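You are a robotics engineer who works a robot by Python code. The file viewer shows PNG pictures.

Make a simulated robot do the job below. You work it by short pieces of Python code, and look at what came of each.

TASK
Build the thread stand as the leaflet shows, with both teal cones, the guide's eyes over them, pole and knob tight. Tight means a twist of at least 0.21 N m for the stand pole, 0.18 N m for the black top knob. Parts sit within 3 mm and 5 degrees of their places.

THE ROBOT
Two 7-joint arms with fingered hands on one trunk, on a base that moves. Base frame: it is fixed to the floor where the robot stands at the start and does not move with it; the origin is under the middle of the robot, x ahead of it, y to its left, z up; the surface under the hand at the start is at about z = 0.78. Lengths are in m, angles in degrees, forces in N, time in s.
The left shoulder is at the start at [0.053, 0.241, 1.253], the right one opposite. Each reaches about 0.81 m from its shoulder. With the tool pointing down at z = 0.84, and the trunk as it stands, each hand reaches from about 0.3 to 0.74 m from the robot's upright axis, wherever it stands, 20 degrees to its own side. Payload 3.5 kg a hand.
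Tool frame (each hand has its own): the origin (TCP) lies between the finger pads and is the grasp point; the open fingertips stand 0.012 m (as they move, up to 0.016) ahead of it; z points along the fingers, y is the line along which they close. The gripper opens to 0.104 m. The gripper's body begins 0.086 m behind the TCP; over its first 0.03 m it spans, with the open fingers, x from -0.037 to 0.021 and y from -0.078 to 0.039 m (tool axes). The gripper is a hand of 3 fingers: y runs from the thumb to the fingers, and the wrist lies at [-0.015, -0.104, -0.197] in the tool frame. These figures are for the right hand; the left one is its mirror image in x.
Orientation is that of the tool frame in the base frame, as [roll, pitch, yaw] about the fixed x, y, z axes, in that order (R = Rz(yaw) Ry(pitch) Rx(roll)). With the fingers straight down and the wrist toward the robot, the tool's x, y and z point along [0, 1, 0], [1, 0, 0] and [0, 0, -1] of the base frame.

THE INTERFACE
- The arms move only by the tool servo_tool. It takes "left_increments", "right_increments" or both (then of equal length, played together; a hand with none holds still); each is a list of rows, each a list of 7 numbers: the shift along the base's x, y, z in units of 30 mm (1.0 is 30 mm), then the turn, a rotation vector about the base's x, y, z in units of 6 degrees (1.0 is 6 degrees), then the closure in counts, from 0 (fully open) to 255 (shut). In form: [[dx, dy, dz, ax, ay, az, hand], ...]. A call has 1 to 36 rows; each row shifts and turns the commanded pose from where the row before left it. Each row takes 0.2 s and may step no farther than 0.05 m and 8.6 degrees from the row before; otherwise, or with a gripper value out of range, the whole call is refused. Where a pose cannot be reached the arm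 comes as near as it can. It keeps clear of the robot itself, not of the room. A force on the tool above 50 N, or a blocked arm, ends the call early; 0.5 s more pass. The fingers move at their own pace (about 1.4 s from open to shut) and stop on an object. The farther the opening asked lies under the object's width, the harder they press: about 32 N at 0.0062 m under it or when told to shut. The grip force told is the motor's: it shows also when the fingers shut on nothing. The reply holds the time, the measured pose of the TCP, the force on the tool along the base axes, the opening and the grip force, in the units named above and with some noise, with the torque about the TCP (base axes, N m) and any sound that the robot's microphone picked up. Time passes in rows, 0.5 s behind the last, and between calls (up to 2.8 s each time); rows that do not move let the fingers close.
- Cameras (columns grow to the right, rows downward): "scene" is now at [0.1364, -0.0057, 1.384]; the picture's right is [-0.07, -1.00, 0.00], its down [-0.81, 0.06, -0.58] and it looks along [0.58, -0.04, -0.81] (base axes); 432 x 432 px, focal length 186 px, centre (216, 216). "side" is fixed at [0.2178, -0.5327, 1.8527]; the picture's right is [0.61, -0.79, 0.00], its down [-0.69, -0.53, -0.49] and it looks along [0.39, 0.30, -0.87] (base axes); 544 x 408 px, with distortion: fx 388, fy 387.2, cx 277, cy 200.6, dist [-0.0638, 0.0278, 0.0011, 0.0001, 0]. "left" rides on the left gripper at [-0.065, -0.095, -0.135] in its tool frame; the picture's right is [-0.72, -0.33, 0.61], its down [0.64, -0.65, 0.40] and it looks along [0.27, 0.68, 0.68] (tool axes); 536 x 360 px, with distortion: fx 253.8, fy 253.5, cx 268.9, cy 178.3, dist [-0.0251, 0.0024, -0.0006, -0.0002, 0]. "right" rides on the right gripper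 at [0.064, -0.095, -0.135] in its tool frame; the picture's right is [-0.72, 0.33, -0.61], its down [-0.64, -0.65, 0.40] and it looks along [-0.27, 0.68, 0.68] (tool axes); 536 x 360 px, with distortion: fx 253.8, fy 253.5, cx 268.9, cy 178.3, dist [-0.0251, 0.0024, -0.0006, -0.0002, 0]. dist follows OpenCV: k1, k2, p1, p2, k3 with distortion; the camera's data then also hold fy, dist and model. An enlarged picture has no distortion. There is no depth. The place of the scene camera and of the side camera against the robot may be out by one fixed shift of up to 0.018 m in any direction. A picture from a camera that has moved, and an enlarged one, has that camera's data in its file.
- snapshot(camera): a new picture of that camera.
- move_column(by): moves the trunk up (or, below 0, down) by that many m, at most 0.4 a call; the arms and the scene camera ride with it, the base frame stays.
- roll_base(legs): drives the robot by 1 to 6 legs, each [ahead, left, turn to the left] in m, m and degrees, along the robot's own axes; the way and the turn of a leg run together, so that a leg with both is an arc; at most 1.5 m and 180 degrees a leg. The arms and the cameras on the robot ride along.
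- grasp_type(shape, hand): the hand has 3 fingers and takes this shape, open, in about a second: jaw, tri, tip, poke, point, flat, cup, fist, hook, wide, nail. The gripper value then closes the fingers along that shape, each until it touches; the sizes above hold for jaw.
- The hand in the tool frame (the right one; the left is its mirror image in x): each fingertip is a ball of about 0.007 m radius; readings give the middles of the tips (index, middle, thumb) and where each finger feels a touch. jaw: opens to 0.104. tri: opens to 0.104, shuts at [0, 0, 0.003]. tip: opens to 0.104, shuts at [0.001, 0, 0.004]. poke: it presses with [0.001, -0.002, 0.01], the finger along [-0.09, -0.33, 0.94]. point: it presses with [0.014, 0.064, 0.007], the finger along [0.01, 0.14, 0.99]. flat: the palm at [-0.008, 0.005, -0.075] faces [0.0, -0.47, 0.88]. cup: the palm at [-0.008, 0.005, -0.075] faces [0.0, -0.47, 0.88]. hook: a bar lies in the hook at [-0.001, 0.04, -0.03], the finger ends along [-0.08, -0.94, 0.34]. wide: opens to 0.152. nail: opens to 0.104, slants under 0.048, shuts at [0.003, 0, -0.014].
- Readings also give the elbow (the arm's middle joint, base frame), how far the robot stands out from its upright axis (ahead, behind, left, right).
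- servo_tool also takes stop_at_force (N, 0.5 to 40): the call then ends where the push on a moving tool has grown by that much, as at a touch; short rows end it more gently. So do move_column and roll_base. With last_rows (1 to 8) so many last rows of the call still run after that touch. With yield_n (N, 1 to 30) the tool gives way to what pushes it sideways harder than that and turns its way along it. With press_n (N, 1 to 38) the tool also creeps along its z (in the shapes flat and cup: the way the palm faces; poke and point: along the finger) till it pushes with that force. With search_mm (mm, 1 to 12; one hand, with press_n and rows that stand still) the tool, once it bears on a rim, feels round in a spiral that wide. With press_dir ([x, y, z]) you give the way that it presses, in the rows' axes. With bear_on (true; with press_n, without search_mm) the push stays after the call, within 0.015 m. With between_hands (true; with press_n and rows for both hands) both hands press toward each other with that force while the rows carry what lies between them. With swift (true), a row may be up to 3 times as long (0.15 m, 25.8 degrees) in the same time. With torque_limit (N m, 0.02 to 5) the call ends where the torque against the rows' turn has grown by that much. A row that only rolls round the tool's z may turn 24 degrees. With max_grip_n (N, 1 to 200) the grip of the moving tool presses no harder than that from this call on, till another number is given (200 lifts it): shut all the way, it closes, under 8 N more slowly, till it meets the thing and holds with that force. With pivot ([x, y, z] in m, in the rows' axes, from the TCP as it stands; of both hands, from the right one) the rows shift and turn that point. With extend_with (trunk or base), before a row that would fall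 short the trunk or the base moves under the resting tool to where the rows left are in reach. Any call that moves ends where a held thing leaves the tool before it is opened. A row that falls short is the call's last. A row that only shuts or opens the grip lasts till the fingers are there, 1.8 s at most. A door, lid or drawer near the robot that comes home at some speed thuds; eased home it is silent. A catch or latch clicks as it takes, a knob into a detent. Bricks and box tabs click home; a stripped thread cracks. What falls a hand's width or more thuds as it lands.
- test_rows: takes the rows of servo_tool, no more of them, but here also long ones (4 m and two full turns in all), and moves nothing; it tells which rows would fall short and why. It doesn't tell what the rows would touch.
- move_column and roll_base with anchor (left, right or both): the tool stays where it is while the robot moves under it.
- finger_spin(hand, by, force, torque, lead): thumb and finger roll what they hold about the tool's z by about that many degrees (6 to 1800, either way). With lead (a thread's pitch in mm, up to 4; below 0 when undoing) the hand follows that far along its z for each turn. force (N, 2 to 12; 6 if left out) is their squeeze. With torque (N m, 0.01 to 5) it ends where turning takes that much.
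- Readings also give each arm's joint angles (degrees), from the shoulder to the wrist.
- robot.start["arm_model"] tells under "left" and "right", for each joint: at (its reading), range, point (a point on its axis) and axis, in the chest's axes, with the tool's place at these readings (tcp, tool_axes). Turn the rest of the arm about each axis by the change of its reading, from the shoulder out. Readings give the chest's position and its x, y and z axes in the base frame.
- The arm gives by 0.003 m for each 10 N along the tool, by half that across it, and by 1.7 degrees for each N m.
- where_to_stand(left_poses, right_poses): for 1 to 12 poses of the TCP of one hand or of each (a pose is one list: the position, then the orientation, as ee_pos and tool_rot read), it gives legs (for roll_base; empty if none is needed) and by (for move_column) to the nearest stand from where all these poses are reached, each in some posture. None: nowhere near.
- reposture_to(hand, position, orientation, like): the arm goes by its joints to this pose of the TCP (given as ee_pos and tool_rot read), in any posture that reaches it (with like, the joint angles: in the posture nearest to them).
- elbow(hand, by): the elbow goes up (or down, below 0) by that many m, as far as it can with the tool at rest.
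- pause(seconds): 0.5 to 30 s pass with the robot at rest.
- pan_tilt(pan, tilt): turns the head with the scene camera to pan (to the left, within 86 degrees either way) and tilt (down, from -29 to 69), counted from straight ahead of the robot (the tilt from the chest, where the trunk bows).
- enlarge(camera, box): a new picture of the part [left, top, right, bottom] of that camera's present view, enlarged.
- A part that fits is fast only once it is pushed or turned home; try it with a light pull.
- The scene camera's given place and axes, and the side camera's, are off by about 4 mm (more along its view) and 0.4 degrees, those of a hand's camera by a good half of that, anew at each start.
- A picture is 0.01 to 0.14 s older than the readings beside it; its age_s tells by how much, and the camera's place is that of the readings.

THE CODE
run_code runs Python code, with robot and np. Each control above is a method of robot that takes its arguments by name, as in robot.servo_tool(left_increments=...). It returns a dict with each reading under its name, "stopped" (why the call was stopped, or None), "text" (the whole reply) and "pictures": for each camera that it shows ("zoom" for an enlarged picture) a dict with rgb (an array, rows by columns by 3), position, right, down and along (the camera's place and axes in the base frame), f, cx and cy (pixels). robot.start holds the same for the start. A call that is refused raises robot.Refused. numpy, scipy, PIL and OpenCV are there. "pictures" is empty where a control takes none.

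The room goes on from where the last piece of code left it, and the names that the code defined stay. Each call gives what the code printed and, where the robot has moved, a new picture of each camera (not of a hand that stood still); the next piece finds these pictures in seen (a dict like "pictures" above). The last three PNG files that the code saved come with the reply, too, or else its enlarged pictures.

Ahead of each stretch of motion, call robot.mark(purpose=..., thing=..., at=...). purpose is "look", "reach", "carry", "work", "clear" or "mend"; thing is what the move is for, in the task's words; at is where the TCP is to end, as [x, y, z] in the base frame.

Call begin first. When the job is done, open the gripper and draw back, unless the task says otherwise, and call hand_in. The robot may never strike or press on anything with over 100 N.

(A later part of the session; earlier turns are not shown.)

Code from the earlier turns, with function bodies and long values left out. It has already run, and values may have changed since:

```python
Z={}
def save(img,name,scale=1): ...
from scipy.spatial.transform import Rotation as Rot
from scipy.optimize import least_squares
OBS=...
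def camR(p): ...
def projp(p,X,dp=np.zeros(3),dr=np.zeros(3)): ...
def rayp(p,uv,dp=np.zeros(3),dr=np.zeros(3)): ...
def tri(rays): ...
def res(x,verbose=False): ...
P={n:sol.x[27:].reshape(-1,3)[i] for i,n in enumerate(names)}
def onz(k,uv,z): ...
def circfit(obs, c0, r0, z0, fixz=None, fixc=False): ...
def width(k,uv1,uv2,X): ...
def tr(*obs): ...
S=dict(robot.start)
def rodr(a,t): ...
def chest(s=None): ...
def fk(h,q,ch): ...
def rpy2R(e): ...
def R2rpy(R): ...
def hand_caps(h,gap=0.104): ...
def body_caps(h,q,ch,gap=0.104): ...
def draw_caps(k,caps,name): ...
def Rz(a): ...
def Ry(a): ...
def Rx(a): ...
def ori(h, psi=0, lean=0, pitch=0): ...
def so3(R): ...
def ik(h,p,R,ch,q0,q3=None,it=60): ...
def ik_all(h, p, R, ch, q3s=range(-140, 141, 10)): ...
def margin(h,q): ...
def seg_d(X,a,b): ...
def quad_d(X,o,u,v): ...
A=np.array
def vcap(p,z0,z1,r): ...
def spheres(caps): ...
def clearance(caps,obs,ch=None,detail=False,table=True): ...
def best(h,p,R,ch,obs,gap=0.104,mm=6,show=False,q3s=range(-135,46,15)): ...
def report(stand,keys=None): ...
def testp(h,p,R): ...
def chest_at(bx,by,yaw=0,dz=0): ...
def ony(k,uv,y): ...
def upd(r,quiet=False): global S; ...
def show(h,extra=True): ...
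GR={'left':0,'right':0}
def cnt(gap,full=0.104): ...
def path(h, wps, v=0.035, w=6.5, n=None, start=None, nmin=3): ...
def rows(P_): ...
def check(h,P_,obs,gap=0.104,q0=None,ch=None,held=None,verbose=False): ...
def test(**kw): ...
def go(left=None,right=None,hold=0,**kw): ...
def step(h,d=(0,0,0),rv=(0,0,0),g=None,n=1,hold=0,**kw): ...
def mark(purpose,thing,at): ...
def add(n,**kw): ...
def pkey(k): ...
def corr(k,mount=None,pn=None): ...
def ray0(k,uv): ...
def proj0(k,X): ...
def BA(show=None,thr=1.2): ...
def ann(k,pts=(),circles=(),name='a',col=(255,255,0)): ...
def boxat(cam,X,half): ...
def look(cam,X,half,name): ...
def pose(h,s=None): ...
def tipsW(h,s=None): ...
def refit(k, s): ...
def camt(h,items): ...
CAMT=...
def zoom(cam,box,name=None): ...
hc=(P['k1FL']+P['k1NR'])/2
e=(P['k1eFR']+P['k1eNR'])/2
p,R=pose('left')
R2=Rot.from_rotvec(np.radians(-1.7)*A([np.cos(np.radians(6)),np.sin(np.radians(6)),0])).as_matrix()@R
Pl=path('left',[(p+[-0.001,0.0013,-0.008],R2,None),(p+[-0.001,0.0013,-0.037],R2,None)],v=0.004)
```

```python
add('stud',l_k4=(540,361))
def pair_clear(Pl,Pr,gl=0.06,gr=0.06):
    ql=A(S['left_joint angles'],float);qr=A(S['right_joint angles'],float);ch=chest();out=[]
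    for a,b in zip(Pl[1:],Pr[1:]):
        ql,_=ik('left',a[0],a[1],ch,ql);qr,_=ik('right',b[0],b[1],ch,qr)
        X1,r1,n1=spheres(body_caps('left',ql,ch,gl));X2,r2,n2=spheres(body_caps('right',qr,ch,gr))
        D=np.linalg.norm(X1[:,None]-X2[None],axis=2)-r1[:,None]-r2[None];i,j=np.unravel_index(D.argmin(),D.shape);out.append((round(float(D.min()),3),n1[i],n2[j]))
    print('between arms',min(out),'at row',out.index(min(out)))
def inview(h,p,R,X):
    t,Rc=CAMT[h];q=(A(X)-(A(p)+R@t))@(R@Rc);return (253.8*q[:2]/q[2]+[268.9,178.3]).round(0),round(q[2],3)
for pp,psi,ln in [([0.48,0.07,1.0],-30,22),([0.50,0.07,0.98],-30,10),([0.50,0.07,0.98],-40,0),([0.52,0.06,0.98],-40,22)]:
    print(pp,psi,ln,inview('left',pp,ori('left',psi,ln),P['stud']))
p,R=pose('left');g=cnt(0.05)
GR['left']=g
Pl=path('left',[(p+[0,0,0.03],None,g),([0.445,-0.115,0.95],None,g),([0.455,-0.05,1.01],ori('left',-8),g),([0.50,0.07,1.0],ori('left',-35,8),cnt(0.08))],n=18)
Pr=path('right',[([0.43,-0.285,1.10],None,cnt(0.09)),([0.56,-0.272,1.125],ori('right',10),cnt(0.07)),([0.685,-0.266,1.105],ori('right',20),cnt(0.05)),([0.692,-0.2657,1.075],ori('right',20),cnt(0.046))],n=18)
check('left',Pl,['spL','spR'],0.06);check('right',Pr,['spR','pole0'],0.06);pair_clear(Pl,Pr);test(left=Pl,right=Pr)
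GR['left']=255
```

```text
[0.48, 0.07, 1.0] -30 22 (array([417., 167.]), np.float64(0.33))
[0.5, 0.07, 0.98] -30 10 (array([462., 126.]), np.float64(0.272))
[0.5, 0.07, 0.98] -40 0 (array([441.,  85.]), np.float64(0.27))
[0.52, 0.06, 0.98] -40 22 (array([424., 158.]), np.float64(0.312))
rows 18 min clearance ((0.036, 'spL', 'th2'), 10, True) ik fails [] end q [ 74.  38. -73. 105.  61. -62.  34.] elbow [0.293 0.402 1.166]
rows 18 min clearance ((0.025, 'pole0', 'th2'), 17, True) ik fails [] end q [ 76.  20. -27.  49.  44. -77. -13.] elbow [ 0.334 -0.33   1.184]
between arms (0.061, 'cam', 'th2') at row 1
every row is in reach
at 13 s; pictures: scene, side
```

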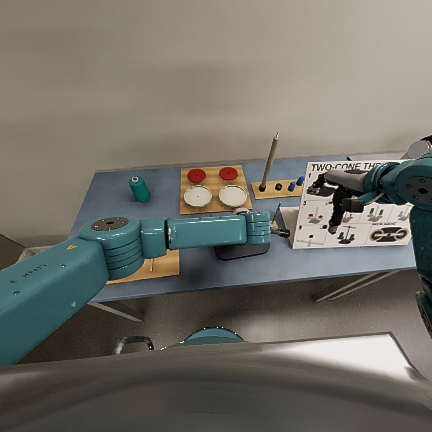

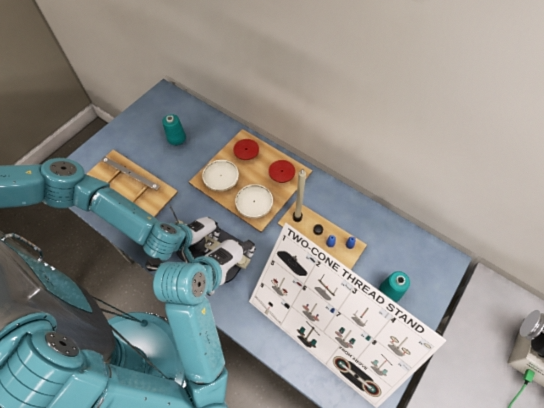

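```python
mark('clear','cross arm',[0.50,0.07,1.0])
r=step('left',g=cnt(0.05))
mark('reach','stand pole',[0.692,-0.2657,1.02])
r=upd(robot.grasp_type(shape='tip',hand='right'));show('right');GR['right']=0
p,R=pose('left');g=cnt(0.05)
Pl=path('left',[(p+[0,0,0.03],None,g),([0.445,-0.115,0.95],None,g),([0.455,-0.05,1.01],ori('left',-8),g),([0.50,0.07,1.0],ori('left',-32,15),cnt(0.08))],n=18)
Pr=path('right',[([0.43,-0.285,1.10],None,cnt(0.09)),([0.56,-0.272,1.125],ori('right',10),cnt(0.07)),([0.685,-0.266,1.105],ori('right',20),cnt(0.05)),([0.692,-0.2657,1.075],ori('right',20),cnt(0.046))],n=18)
r=go(left=Pl,right=Pr)
T=tipsW('right')
look('right',P['poletop'],0.04,'r_p1');ann('r_p1',T+[P['poletop'],P['poleshoulder']],[(t,0.007) for t in T],'a')
look('scene',P['stud']+[0,0,0.04],0.14,'h_bar');save(Z['h_bar'],'b',2)
look('left',P['stud']+[0,0,0.02],0.06,'l_bar5');save(Z['l_bar5'],'c',2)
```

```text
left p [0.4497, -0.1306, 0.8443] rot [-180.0, 1.7, 96.1] F [-0.2, 1.0, -0.2] T [-0.01, 0.0, 0.0] gap 0.0487 grip 0.0
   q [61.9, -12.2, -93.4, 69.3, 20.7, -83.3, 96.0] elbow [0.2944, 0.1473, 1.0908] tips [[-0.0056, 0.0319, 0.0044], [0.0107, 0.0329, 0.0037], [-0.0001, -0.033, 0.003]] chest [0.0325, -0.0004, 1.2552] t 14.7
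  * left_mean force : [0.42, -0.23, -0.48]
  * right_mean force : [0.02, -0.01, -0.25]
  * left joints allow a turn about the tool's z of : [70.0, -20.0]
right p [0.3845, -0.2902, 1.0445] rot [180.0, -0.1, 89.9] F [-1.5, -0.6, -0.1] T [0.01, 0.04, -0.05] gap 0.1032 grip 0.2
   q [20.1, 39.8, 1.4, 143.8, 40.3, -111.2, 32.8] elbow [0.141, -0.4365, 1.036] tips [[0.0014, 0.0575, 0.0033], [-0.0093, -0.004, -0.0461], [0.0002, -0.0587, 0.0021]] chest [0.0325, -0.0004, 1.2552] t 15.6
left p [0.5016, 0.071, 1.0005] rot [-179.9, 14.9, 57.9] F [-0.2, -0.5, -0.7] T [0.0, 0.0, -0.01] gap 0.0808 grip 0.0
   q [75.6, 39.9, -76.8, 103.4, 67.6, -55.1, 36.6] elbow [0.2878, 0.4134, 1.1741] tips [[-0.0062, 0.0472, 0.0047], [0.011, 0.047, 0.004], [0.0004, -0.0479, 0.0027]] chest [0.032, -0.0008, 1.2554] t 19.7
right p [0.6933, -0.2634, 1.0742] rot [-179.9, -0.1, 110.0] F [-0.1, -0.1, 0.4] T [-0.03, -0.01, 0.02] gap 0.0456 grip 0.1
   q [78.1, 22.0, -35.1, 48.4, 50.0, -74.4, -10.4] elbow [0.3331, -0.3368, 1.191] tips [[-0.0003, 0.0302, 0.0038], [-0.0092, -0.0043, -0.0469], [-0.0004, -0.0305, 0.0033]] chest [0.032, -0.0008, 1.2554] t 19.7
  * left joints allow a turn about the tool's z of : [110.0, -160.0]
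  * right joints allow a turn about the tool's z of : [80.0, -20.0]
at 20 s; pictures: scene, right, left, side, a.png, b.png, c.png
```

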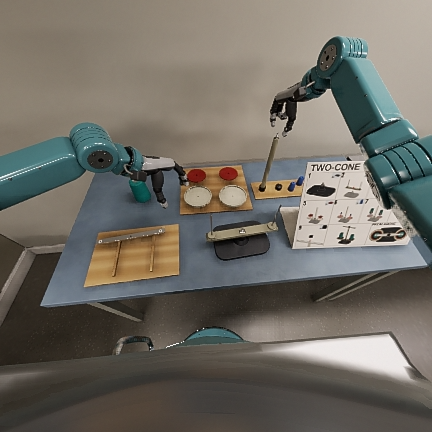

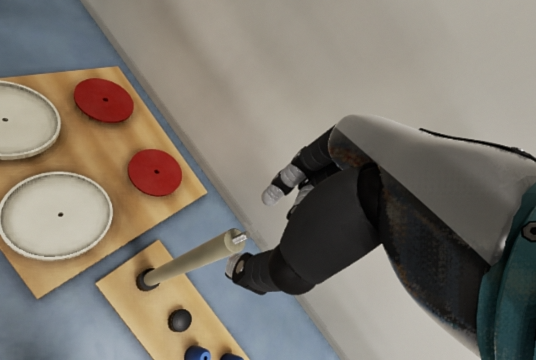

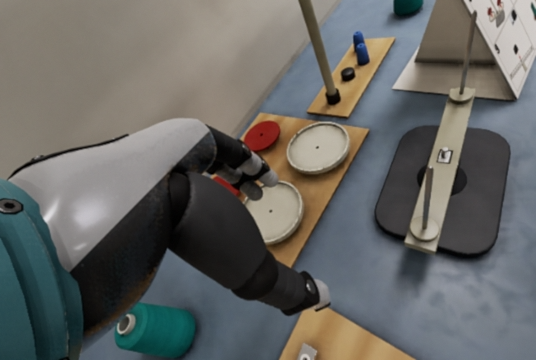

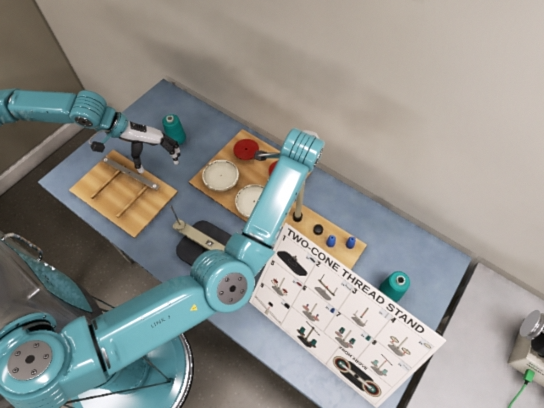

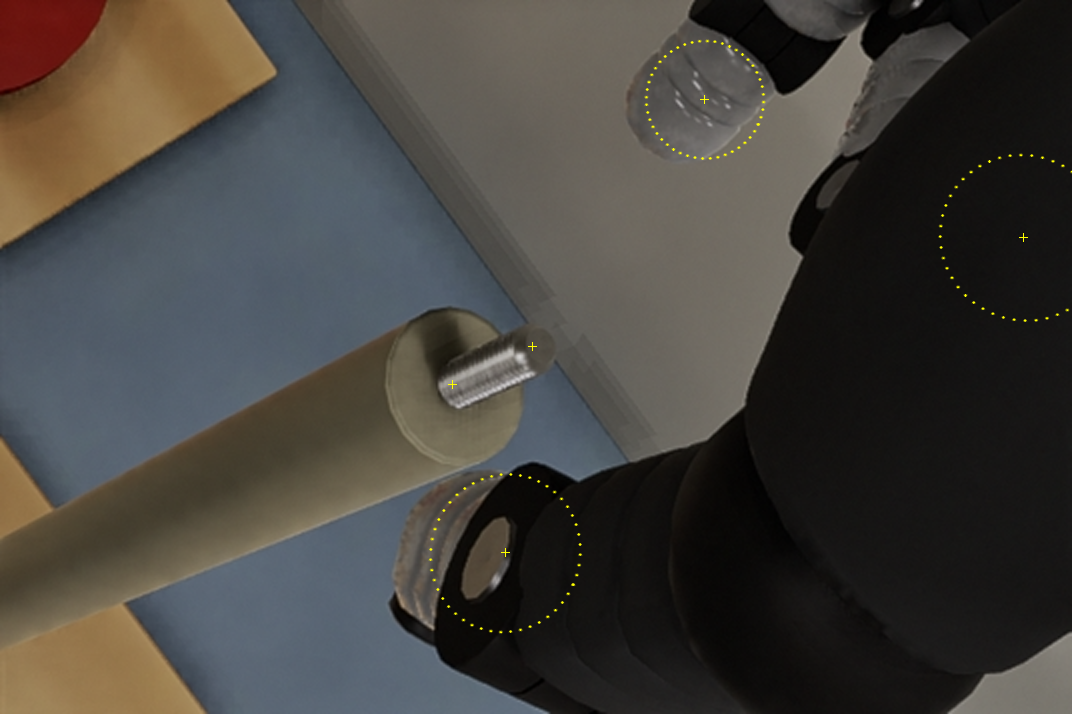

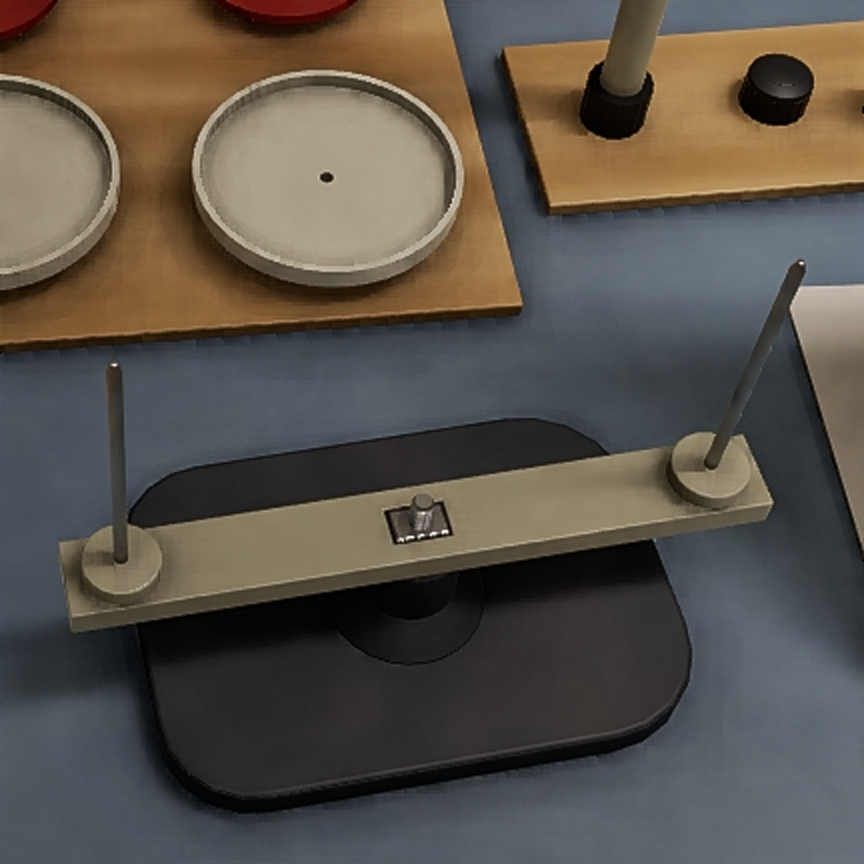

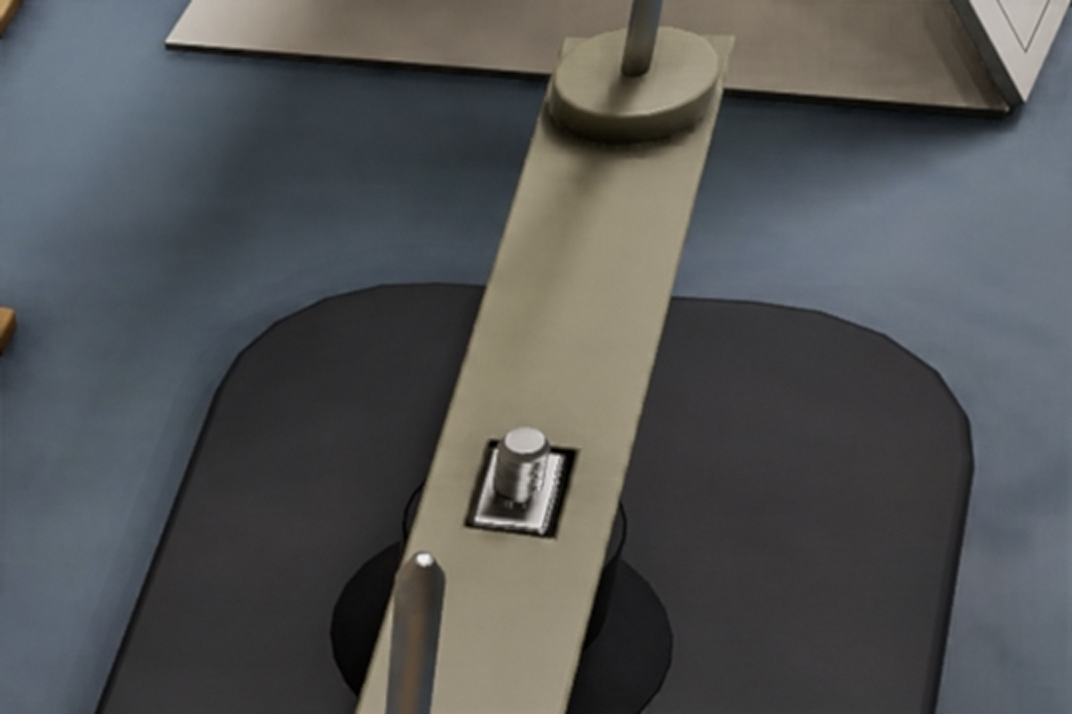

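```python
add('poletop',r_p1=(538,349));add('poleshoulder',r_p1=(453,385));add('b1FR',r_p1=(275,70))
add('stud',h_bar=(423,500),l_bar5=(525,440));add('trayR',h_bar=(326.5,177));add('b1NR',h_bar=(521,306));add('b3NL',h_bar=(549,206));add('b3FL',h_bar=(503,47))
add('aSpLt',h_bar=(113.5,366),l_bar5=(424,559));add('aSpRb',h_bar=(711,464),l_bar5=(635,69))
zoom('right',[0,80,260,255],'r_p2');save(Z['r_p2'],'a',2)
zoom('right',[70,225,272,360],'r_p3');save(Z['r_p3'],'b',2)
zoom('left',[235,0,536,230],'l_p2');save(Z['l_p2'],'c',2)
```

```text
at 20 s; pictures: a.png, b.png, c.png
```

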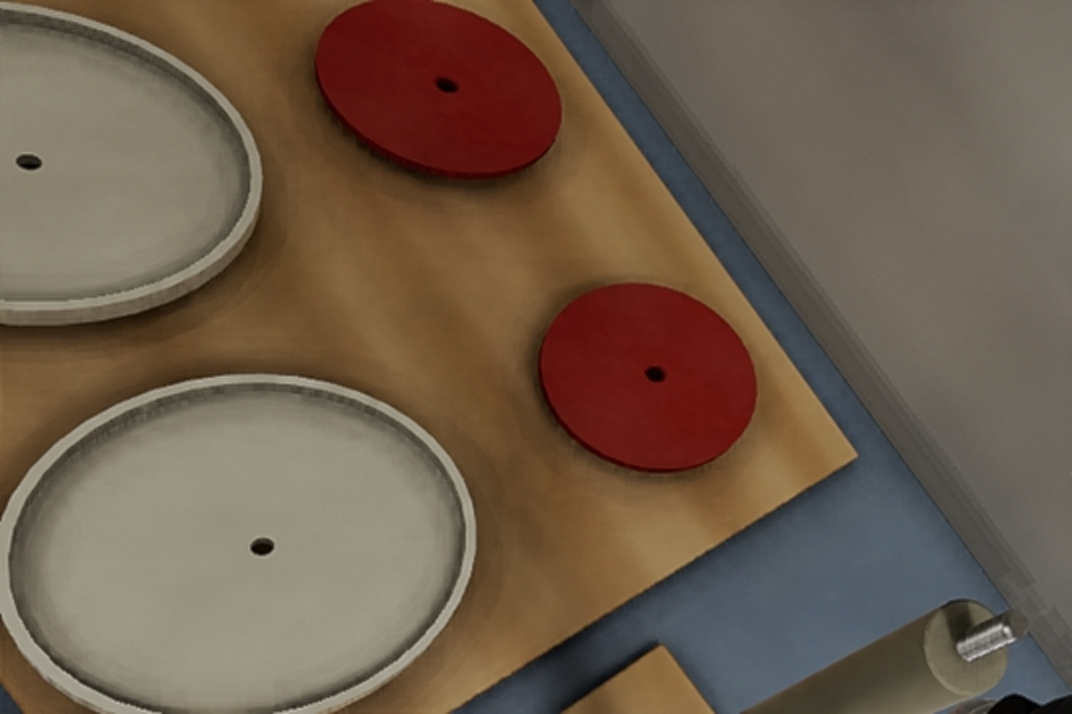

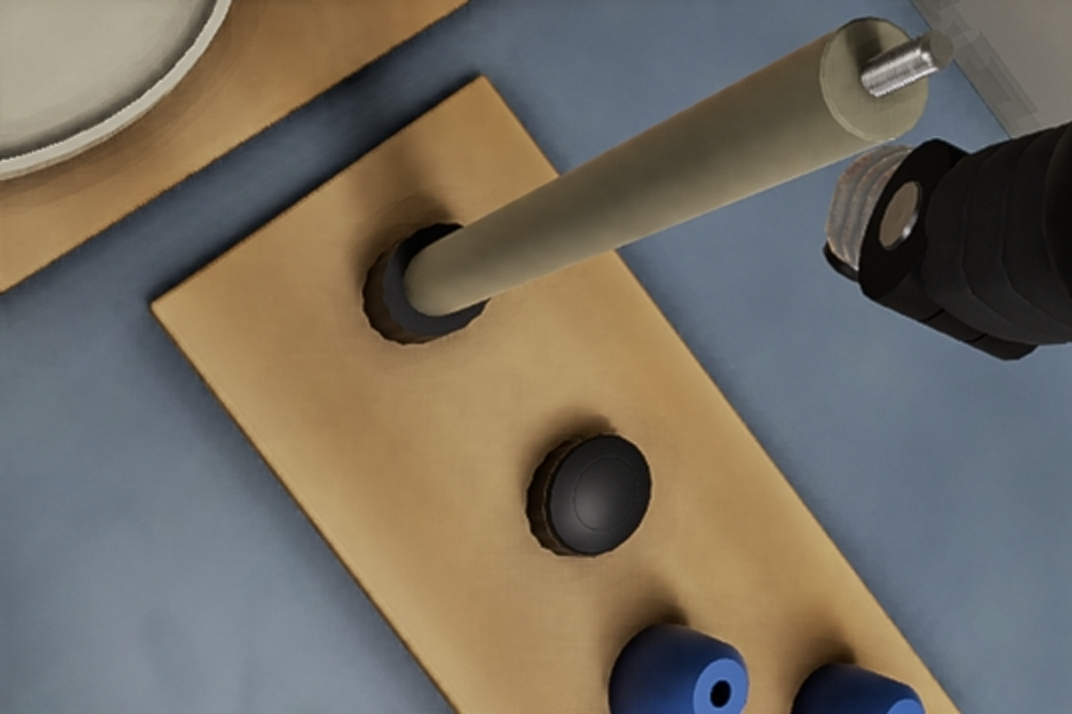

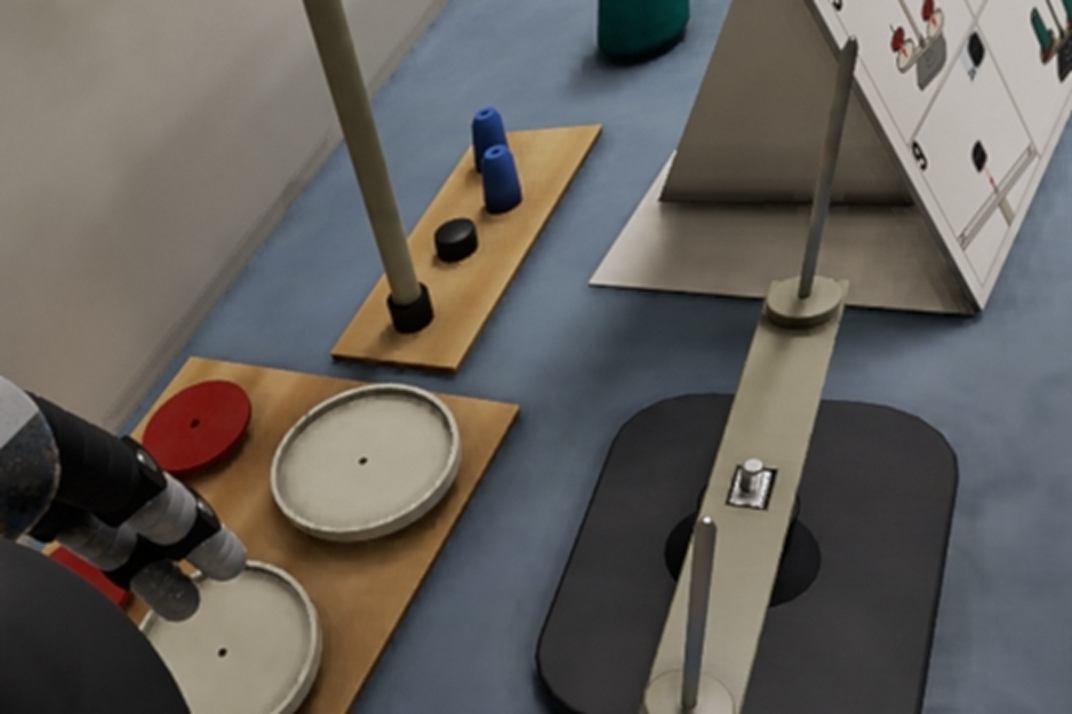

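```python
add('trayL',r_p2=(29,161.5),l_p2=(222.5,652.5));add('trayR',r_p2=(262,546),l_p2=(363,461));add('feltL',r_p2=(447,85));add('feltR',r_p2=(655,374),l_p2=(194.5,424))
add('b3FL',r_p3=(482,74),l_p2=(332,352));add('b3NL',r_p3=(151,304),l_p2=(457,365));add('knob',r_p3=(603,493));add('plug1',r_p3=(720,693),l_p2=(496,150.5));add('plug2',l_p2=(486.5,112))
add('b1NR',l_p2=(519,404));add('aSpRt',h_bar=(801,263),l_p2=(853,40))
for k in ['k1FL','k1FR','k1NR','k1spRb','k1spRt','k1eFR','k1eNR']: OBS.pop(k)
BA(['stud','poletop','poleshoulder','aSpLt','aSpRt','aSpRb','trayL','trayR','feltL','feltR','knob','plug1','plug2','b3NL'])
print('collar top',circfit([('r_p3',u) for u in [(384,290),(437,223),(428,336),(489,300)]]+[('s_pole',u) for u in [(250,460),(337,460),(292,492)]]+[('h_pole',u) for u in [(152,668),(229,670),(190,692)]],P['poletop'],0.015,0.81))
print('gusset',onz('l_p2',(659,199),0.784),onz('l_p2',(912,203),0.784))
pt=(P['poletop']+P['poleshoulder'])/2
Pr=path('right',[([pt[0],pt[1],1.026],ori('right',20),cnt(0.04))],v=0.015)
r=go(right=Pr);print(pose('right')[0],pt)
```

```text
res b3NL l_p2 [-0.6  1.3]
  res b1NR l_k2 [-1.6 -1.4]
  res knob r_pole [1.3 0.4]
  res knob r_p3 [-1.7 -0.2]
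side [ 7.3  4.3 -5.4] [-0.03  0.44  0.09]
scene [13.9 -0.  -8.5] [0.12 0.2  0.3 ]
right [-0.9  1.   0.4] [-0.09  0.    0.12]
left [-3.3 -0.5 -0.2] [-0.15 -0.13  0.16]
stud [ 0.4516 -0.1326  0.8597]
poletop [ 0.6921 -0.2656  1.0547]
poleshoulder [ 0.6921 -0.2655  1.0369]
aSpLt [ 0.4396 -0.0283  0.9655]
aSpRt [ 0.4623 -0.237   0.9648]
aSpRb [ 0.4626 -0.2373  0.8533]
trayL [0.6591 0.0179 0.8035]
trayR [ 0.6507 -0.1289  0.8036]
feltL [0.7933 0.022  0.802 ]
feltR [ 0.7959 -0.1274  0.8021]
knob [ 0.6951 -0.3406  0.8043]
plug1 [ 0.6841 -0.3939  0.8294]
plug2 [ 0.7154 -0.4427  0.8294]
b3NL [ 0.6417 -0.2279  0.7863]
collar top (array([ 0.6928, -0.2655,  0.0148,  0.807 ]), np.float64(0.0009135476272882845))
gusset [ 0.5793 -0.4008  0.784 ] [ 0.4462 -0.3953  0.784 ]
right p [0.6912, -0.2645, 1.0256] rot [-179.9, -0.2, 110.0] F [0.4, -0.4, -0.3] T [-0.01, -0.02, 0.0] gap 0.0408 grip 0.1
   q [72.8, 22.2, -34.8, 48.8, 49.4, -69.7, -11.2] elbow [0.3292, -0.339, 1.1648] tips [[0.0002, 0.0269, 0.0041], [-0.0092, -0.0043, -0.0469], [0.0005, -0.0279, 0.0025]] chest [0.0319, -0.0008, 1.2554] t 21.2
  * right joints allow a turn about the tool's z of : [80.0, -20.0]
[ 0.6908 -0.2661  1.0257] [ 0.6921 -0.2655  1.0458]
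at 21 s; pictures: scene, right, side
```

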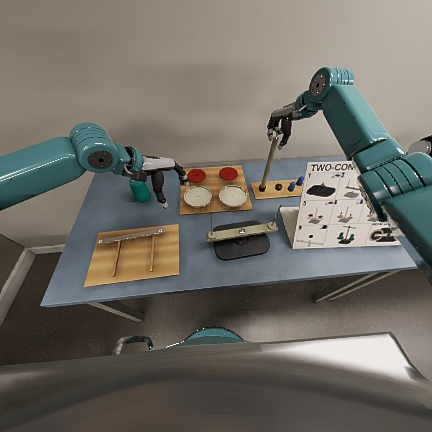

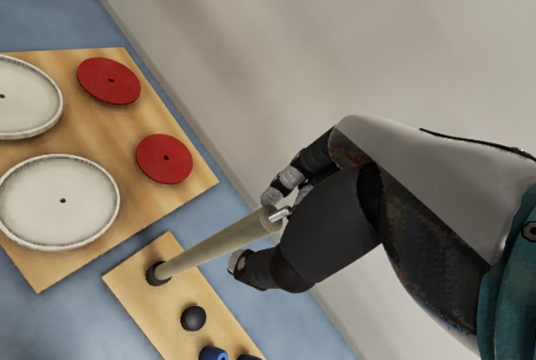

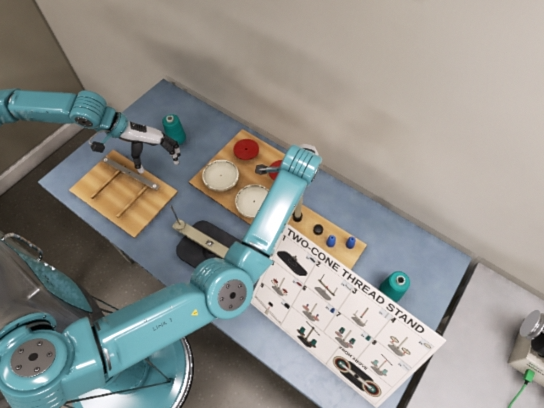

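```python
r=step('right',d=(0.001,0.0004,0),g=255,max_grip_n=20)
look('right',A([0.692,-0.2655,0.93]),0.09,'r_p4');save(Z['r_p4'],'a',2)
p,R=pose('right');print(p,R.T@(P['poleshoulder']-p))
```

```text
right p [0.6924, -0.2635, 1.0275] rot [-179.9, -0.1, 110.0] F [0.1, -0.4, -0.4] T [0.02, 0.0, 0.02] gap 0.0288 grip 0.1
   q [73.2, 21.9, -34.9, 48.3, 49.4, -69.7, -11.3] elbow [0.3262, -0.3393, 1.1685] tips [[-0.0003, 0.0202, 0.0043], [-0.0092, -0.0043, -0.0469], [-0.0003, -0.0228, 0.0025]] chest [0.0319, -0.0008, 1.2554] t 21.9
  * right joints allow a turn about the tool's z of : [80.0, -20.0]
[ 0.6918 -0.2646  1.0274] [-0.0009 -0.0001 -0.0095]
at 22 s; pictures: scene, right, side, a.png
```

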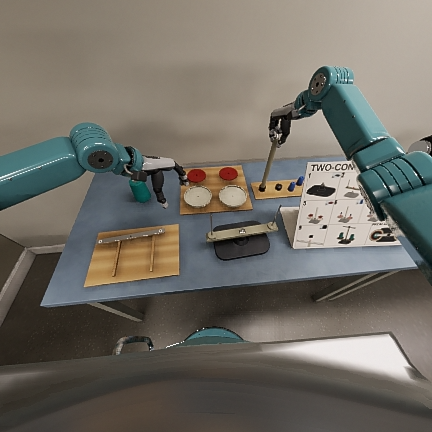

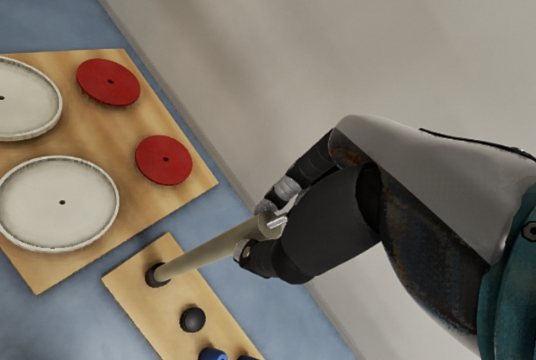

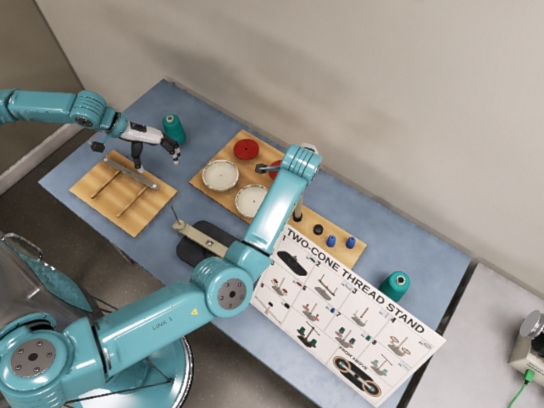

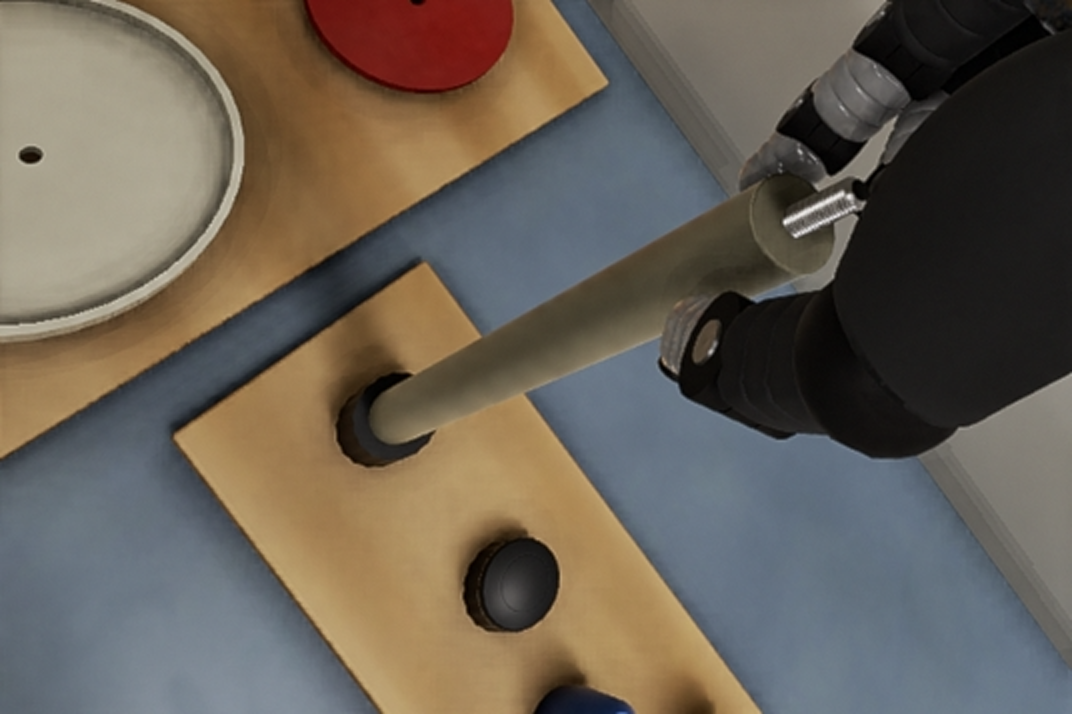

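```python
r=step('right',g=255,max_grip_n=20)
look('right',A([0.692,-0.2655,0.93]),0.09,'r_p4');save(Z['r_p4'],'a',2)
p,R=pose('right');print(p,R.T@(P['poleshoulder']-p))
L0=p[2]-0.786;print('collar bottom below TCP',L0)
zt=0.8597+L0
Pr=path('right',[(p+[0,0,0.03],None,None),([0.65,-0.225,zt+0.03],None,None),([0.52,-0.145,zt+0.035],ori('right',25),None),([0.4516,-0.1326,zt+0.025],ori('right',28),None),([0.4516,-0.1326,zt+0.008],ori('right',28),None)],v=0.02)
check('right',Pr,['spR','spL'],0.02,held=[([0,0,0.05],[0,0,L0-0.015],0.015)],verbose=True);test(right=Pr)
```

```text
right p [0.6923, -0.2634, 1.0271] rot [-179.9, -0.1, 110.0] F [0.2, 0.4, -0.3] T [0.01, -0.01, 0.0] gap 0.0134 grip 20.0
   q [73.1, 21.9, -34.9, 48.3, 49.4, -69.6, -11.3] elbow [0.3287, -0.3376, 1.1675] tips [[0.0006, 0.0103, 0.0032], [-0.0094, -0.0028, -0.0508], [0.0005, -0.0167, 0.0029]] chest [0.0319, -0.0008, 1.2554] t 23.0
  * left_mean force : [0.43, -0.05, -0.07]
  * right_mean force : [0.2, -0.03, 0.12]
  * right_touch : [[-0.0005, 0.0055, 0.0043], None, [-0.001, -0.0122, 0.0025]]
  * right joints allow a turn about the tool's z of : [80.0, -20.0]
[ 0.6918 -0.2646  1.0266] [-0.0009 -0.     -0.0104]
collar bottom below TCP 0.2405604882260659
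0 [ 0.692 -0.265  1.033] True (0.007, 'table', 'held') [ 74.  22. -35.  48.  49. -70. -11.] [ 0.327 -0.339  1.171]
1 [ 0.692 -0.265  1.048] True (0.022, 'table', 'held') [ 75.  22. -35.  49.  50. -72. -11.] [ 0.328 -0.339  1.178]
2 [ 0.691 -0.264  1.066] True (0.04, 'table', 'held') [ 77.  22. -35.  49.  50. -74. -10.] [ 0.33  -0.339  1.186]
3 [ 0.686 -0.258  1.086] True (0.06, 'table', 'held') [ 78.  22. -35.  52.  50. -77.  -8.] [ 0.331 -0.342  1.191]
4 [ 0.677 -0.249  1.105] True (0.079, 'table', 'held') [ 78.  23. -35.  57.  49. -80.  -5.] [ 0.33  -0.345  1.193]
5 [ 0.666 -0.239  1.12 ] True (0.094, 'table', 'held') [ 78.  24. -35.  62.  49. -83.  -1.] [ 0.329 -0.347  1.193]
6 [ 0.654 -0.228  1.129] True (0.103, 'leafB', 'held') [ 78.  24. -35.  67.  49. -86.   2.] [ 0.327 -0.35   1.19 ]
7 [ 0.643 -0.219  1.131] True (0.104, 'leafB', 'held') [ 76.  25. -35.  71.  49. -88.   4.] [ 0.325 -0.353  1.185]
8 [ 0.629 -0.208  1.132] True (0.106, 'leafB', 'held') [ 75.  25. -35.  76.  49. -90.   7.] [ 0.322 -0.356  1.178]
9 [ 0.614 -0.197  1.133] True (0.108, 'table', 'held') [ 73.  26. -35.  81.  50. -92.  10.] [ 0.319 -0.358  1.172]
10 [ 0.598 -0.185  1.134] True (0.108, 'table', 'held') [ 72.  26. -35.  87.  50. -94.  13.] [ 0.316 -0.36   1.166]
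11 [ 0.58  -0.174  1.134] True (0.109, 'table', 'held') [ 71.  26. -35.  92.  50. -96.  16.] [ 0.314 -0.361  1.16 ]
12 [ 0.562 -0.163  1.135] True (0.107, 'spR', 'held') [ 69.  27. -35.  97.  50. -98.  19.] [ 0.311 -0.362  1.154]
13 [ 0.544 -0.154  1.135] True (0.099, 'spR', 'held') [  68.   27.  -35.  101.   51. -100.   21.] [ 0.309 -0.364  1.149]
14 [ 0.526 -0.147  1.135] True (0.093, 'spR', 'held') [  67.   27.  -34.  106.   51. -101.   24.] [ 0.306 -0.365  1.145]
15 [ 0.507 -0.142  1.135] True (0.088, 'spR', 'held') [  66.   28.  -34.  111.   52. -103.   26.] [ 0.303 -0.368  1.14 ]
16 [ 0.482 -0.137  1.133] True (0.084, 'spR', 'held') [  64.   28.  -34.  116.   53. -106.   29.] [ 0.298 -0.371  1.134]
17 [ 0.461 -0.134  1.13 ] True (0.086, 'spR', 'held') [  63.   29.  -33.  121.   54. -107.   32.] [ 0.294 -0.374  1.128]
18 [ 0.452 -0.133  1.125] True (0.086, 'spL', 'held') [  62.   30.  -33.  124.   54. -107.   32.] [ 0.29  -0.376  1.124]
19 [ 0.452 -0.133  1.114] True (0.086, 'spL', 'held') [  60.   30.  -33.  124.   53. -106.   32.] [ 0.284 -0.379  1.117]
20 [ 0.452 -0.133  1.108] True (0.083, 'table', 'held') [  59.   30.  -34.  124.   52. -105.   32.] [ 0.282 -0.38   1.114]
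rows 21 min clearance ((0.007, 'table', 'held'), 0, True) ik fails [] end q [  59.   30.  -34.  124.   52. -105.   32.] elbow [ 0.282 -0.38   1.114]
every row is in reach
at 23 s; pictures: scene, right, side, a.png
```

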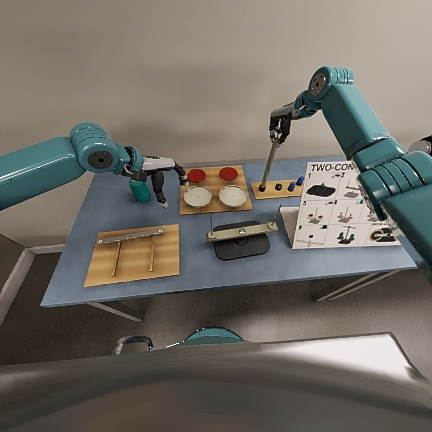

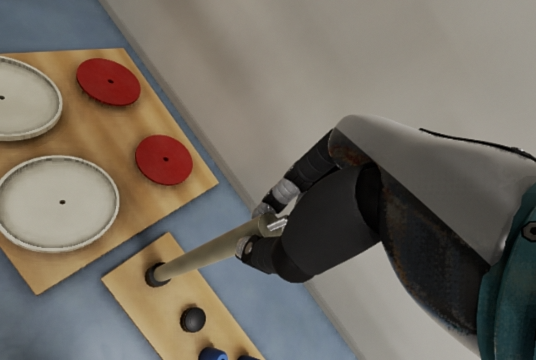

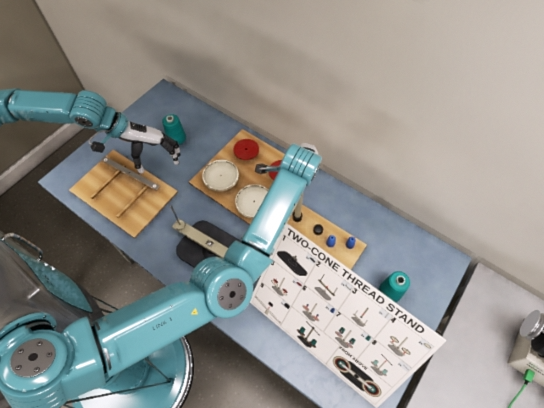

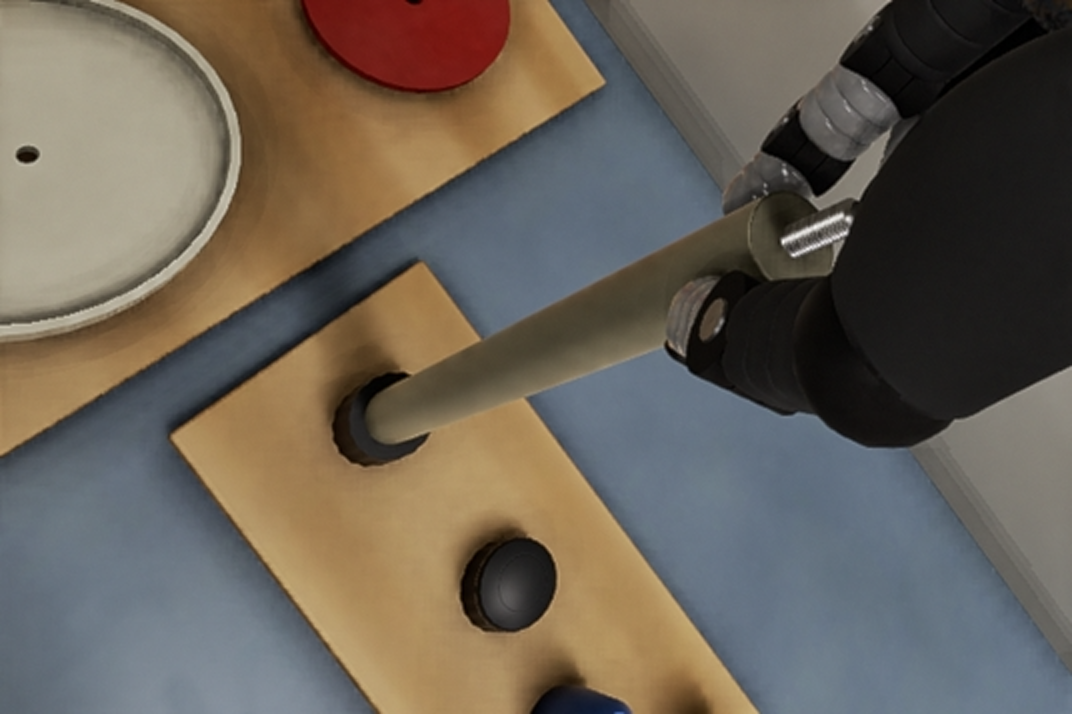

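```python
mark('carry','stand pole onto the stud',[0.4516,-0.1326,zt])
r=go(right=Pr,hold=2)
X=P['stud']+[0,0,0.015]
look('left',X,0.03,'l_q1');save(Z['l_q1'],'a',2)
look('scene',X,0.04,'h_q1');save(Z['h_q1'],'b',2)
look('right',X,0.035,'r_q1');save(Z['r_q1'],'c',2)
```

```text
right p [0.4525, -0.1343, 1.1065] rot [-179.8, 0.2, 117.9] F [-0.6, 0.0, -2.1] T [-0.01, 0.02, 0.0] gap 0.0116 grip 19.8
   q [64.3, 36.4, -41.2, 124.2, 56.9, -98.9, 36.0] elbow [0.2814, -0.405, 1.14] tips [[0.0039, 0.011, 0.0041], [-0.0089, -0.0016, -0.0587], [-0.0001, -0.0162, 0.0022]] chest [0.0339, -0.0005, 1.2547] t 27.8
  * left_mean force : [-0.18, -0.32, 0.09]
  * right_mean force : [0.14, 0.35, -1.83]
  * right_touch : [[0.0015, 0.0072, 0.004], None, [0.0003, -0.011, 0.0014]]
  * right joints allow a turn about the tool's z of : [160.0, -200.0]
at 28 s; pictures: scene, right, side, a.png, b.png, c.png
```

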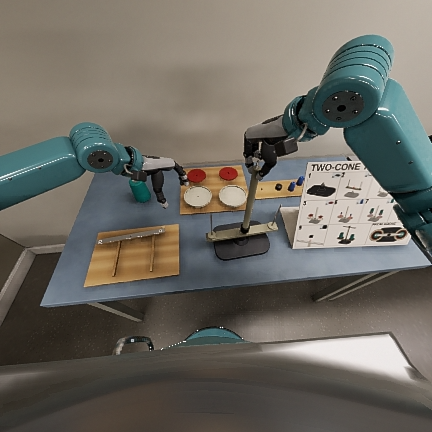

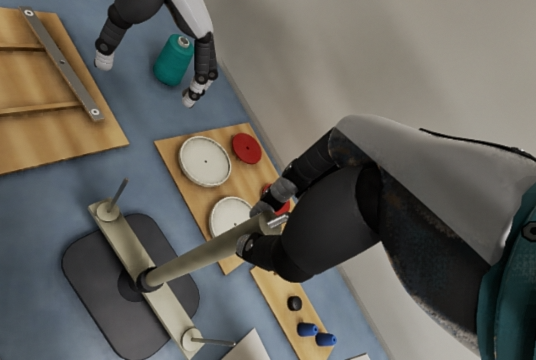

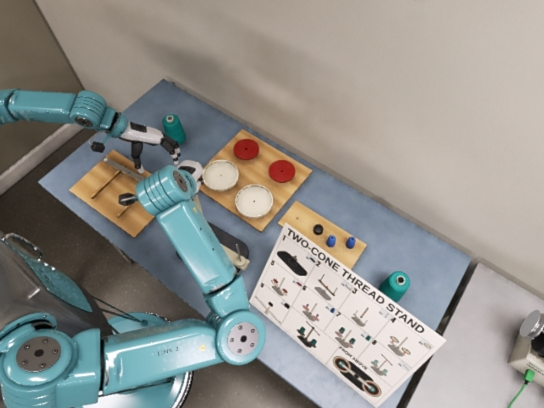

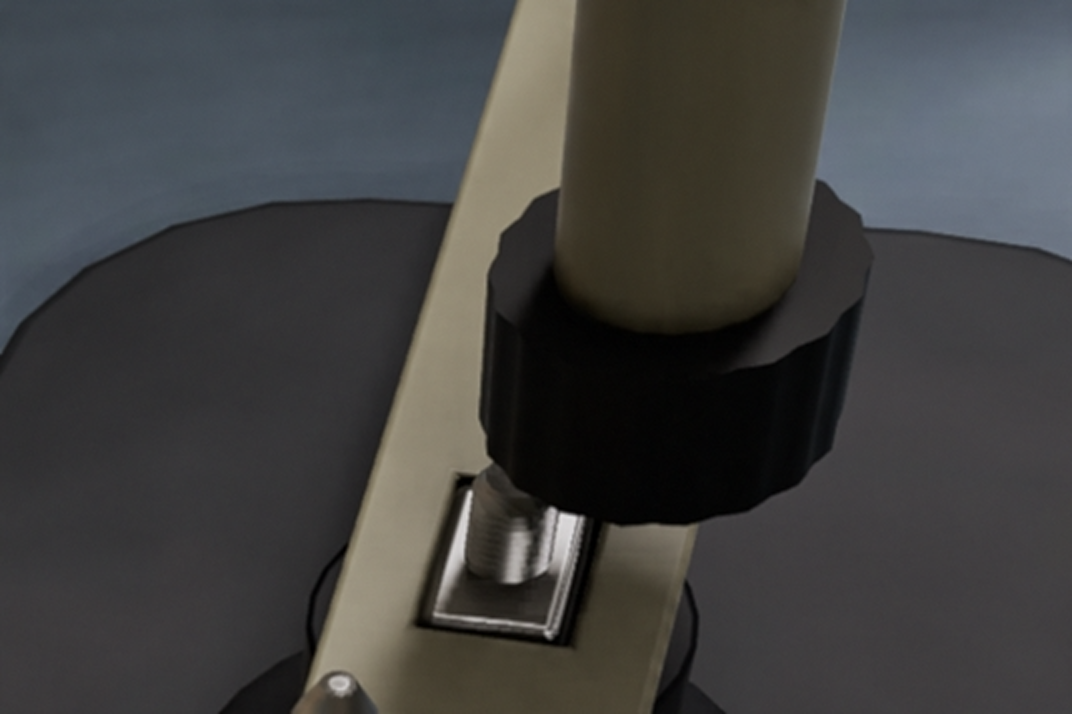

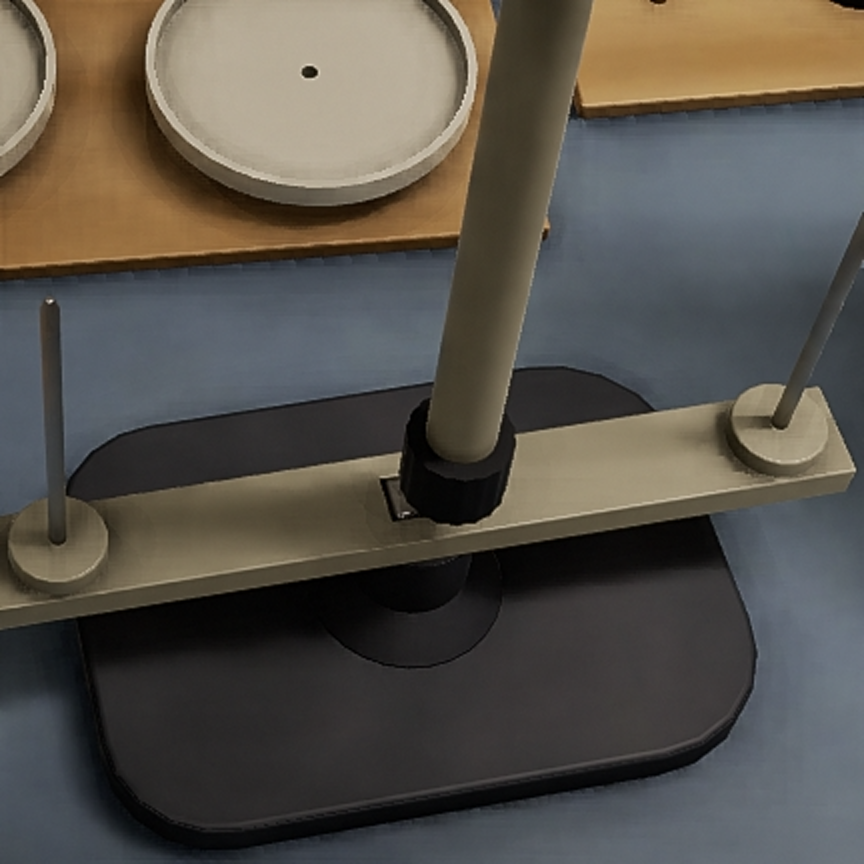

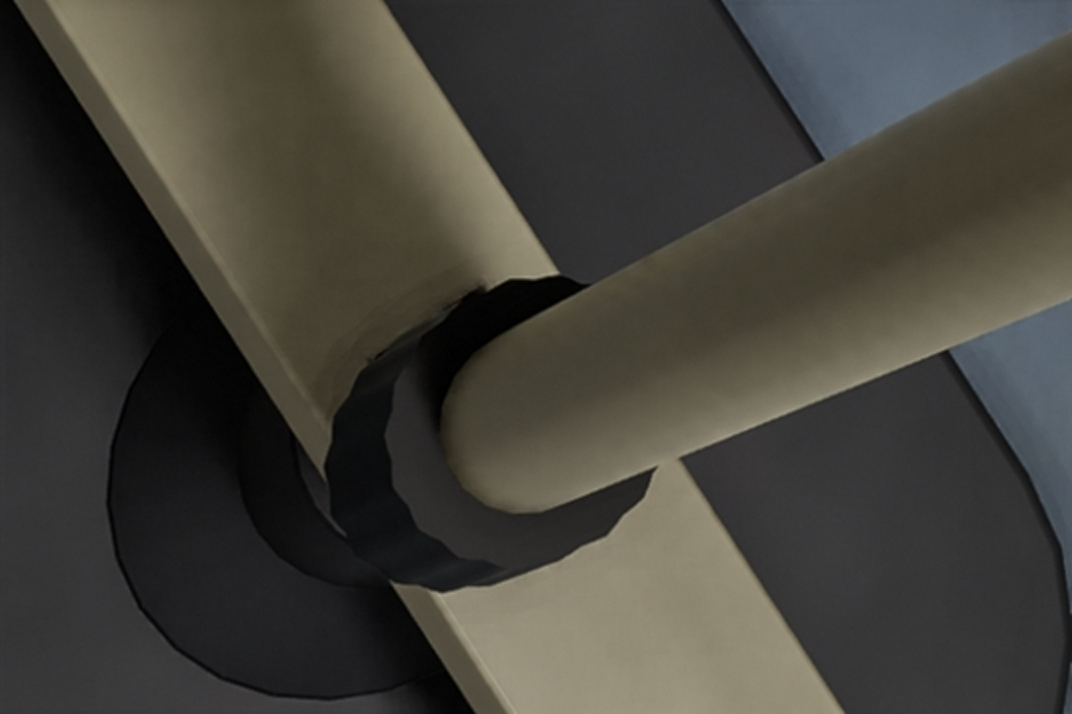

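```python
add('trayR',h_q1=(309.5,72));add('aSpLt',h_q1=(50,301),l_q1=(340,682));add('aSpRb',h_q1=(780,425));add('b3NL',h_q1=(581,108))
zoom('right',[60,120,290,275],'r_q2');save(Z['r_q2'],'a',2)
look('scene',A([0.45,-0.134,1.09]),0.04,'h_q2');save(Z['h_q2'],'b',2)
look('left',A([0.45,-0.134,0.96]),0.07,'l_q2');save(Z['l_q2'],'c',2)
def axisfit(obs,c0,z0,r=None):
    def f(x):
        a=A([x[0],x[1],z0]);u=A([x[2],x[3],1.]);out=[]
        for k,uv in obs:
            o,d=ray0(k,uv);n=np.cross(u,d);n/=np.linalg.norm(n);out.append(abs((o-a)@n)-(x[4] if r is None else r))
        return out
    s=least_squares(f,[c0[0],c0[1],0,0,r or 0.009],x_scale=0.001);return s.x,(s.fun*1000).round(2)
ob=[('l_q1',u) for u in [(576,0),(845,0),(556,250),(806,250)]]+[('h_q1',u) for u in [(501,0),(592,0),(428,430),(501,430)]]+[('r_q1',u) for u in [(590,284),(1072,30),(660,464),(1072,298)]]
print(axisfit(ob,[0.443,-0.137],0.866));print(pose('right')[0])
```

```text
(array([ 0.4416, -0.1376,  0.0534,  0.0083,  0.0095]), array([-0.13,  0.07,  0.17, -0.04, -0.06, -0.25, -0.13, -0.01,  0.21, -0.06,  0.01,  0.22]))
[ 0.4537 -0.1342  1.1072]
at 28 s; pictures: a.png, b.png, c.png
```

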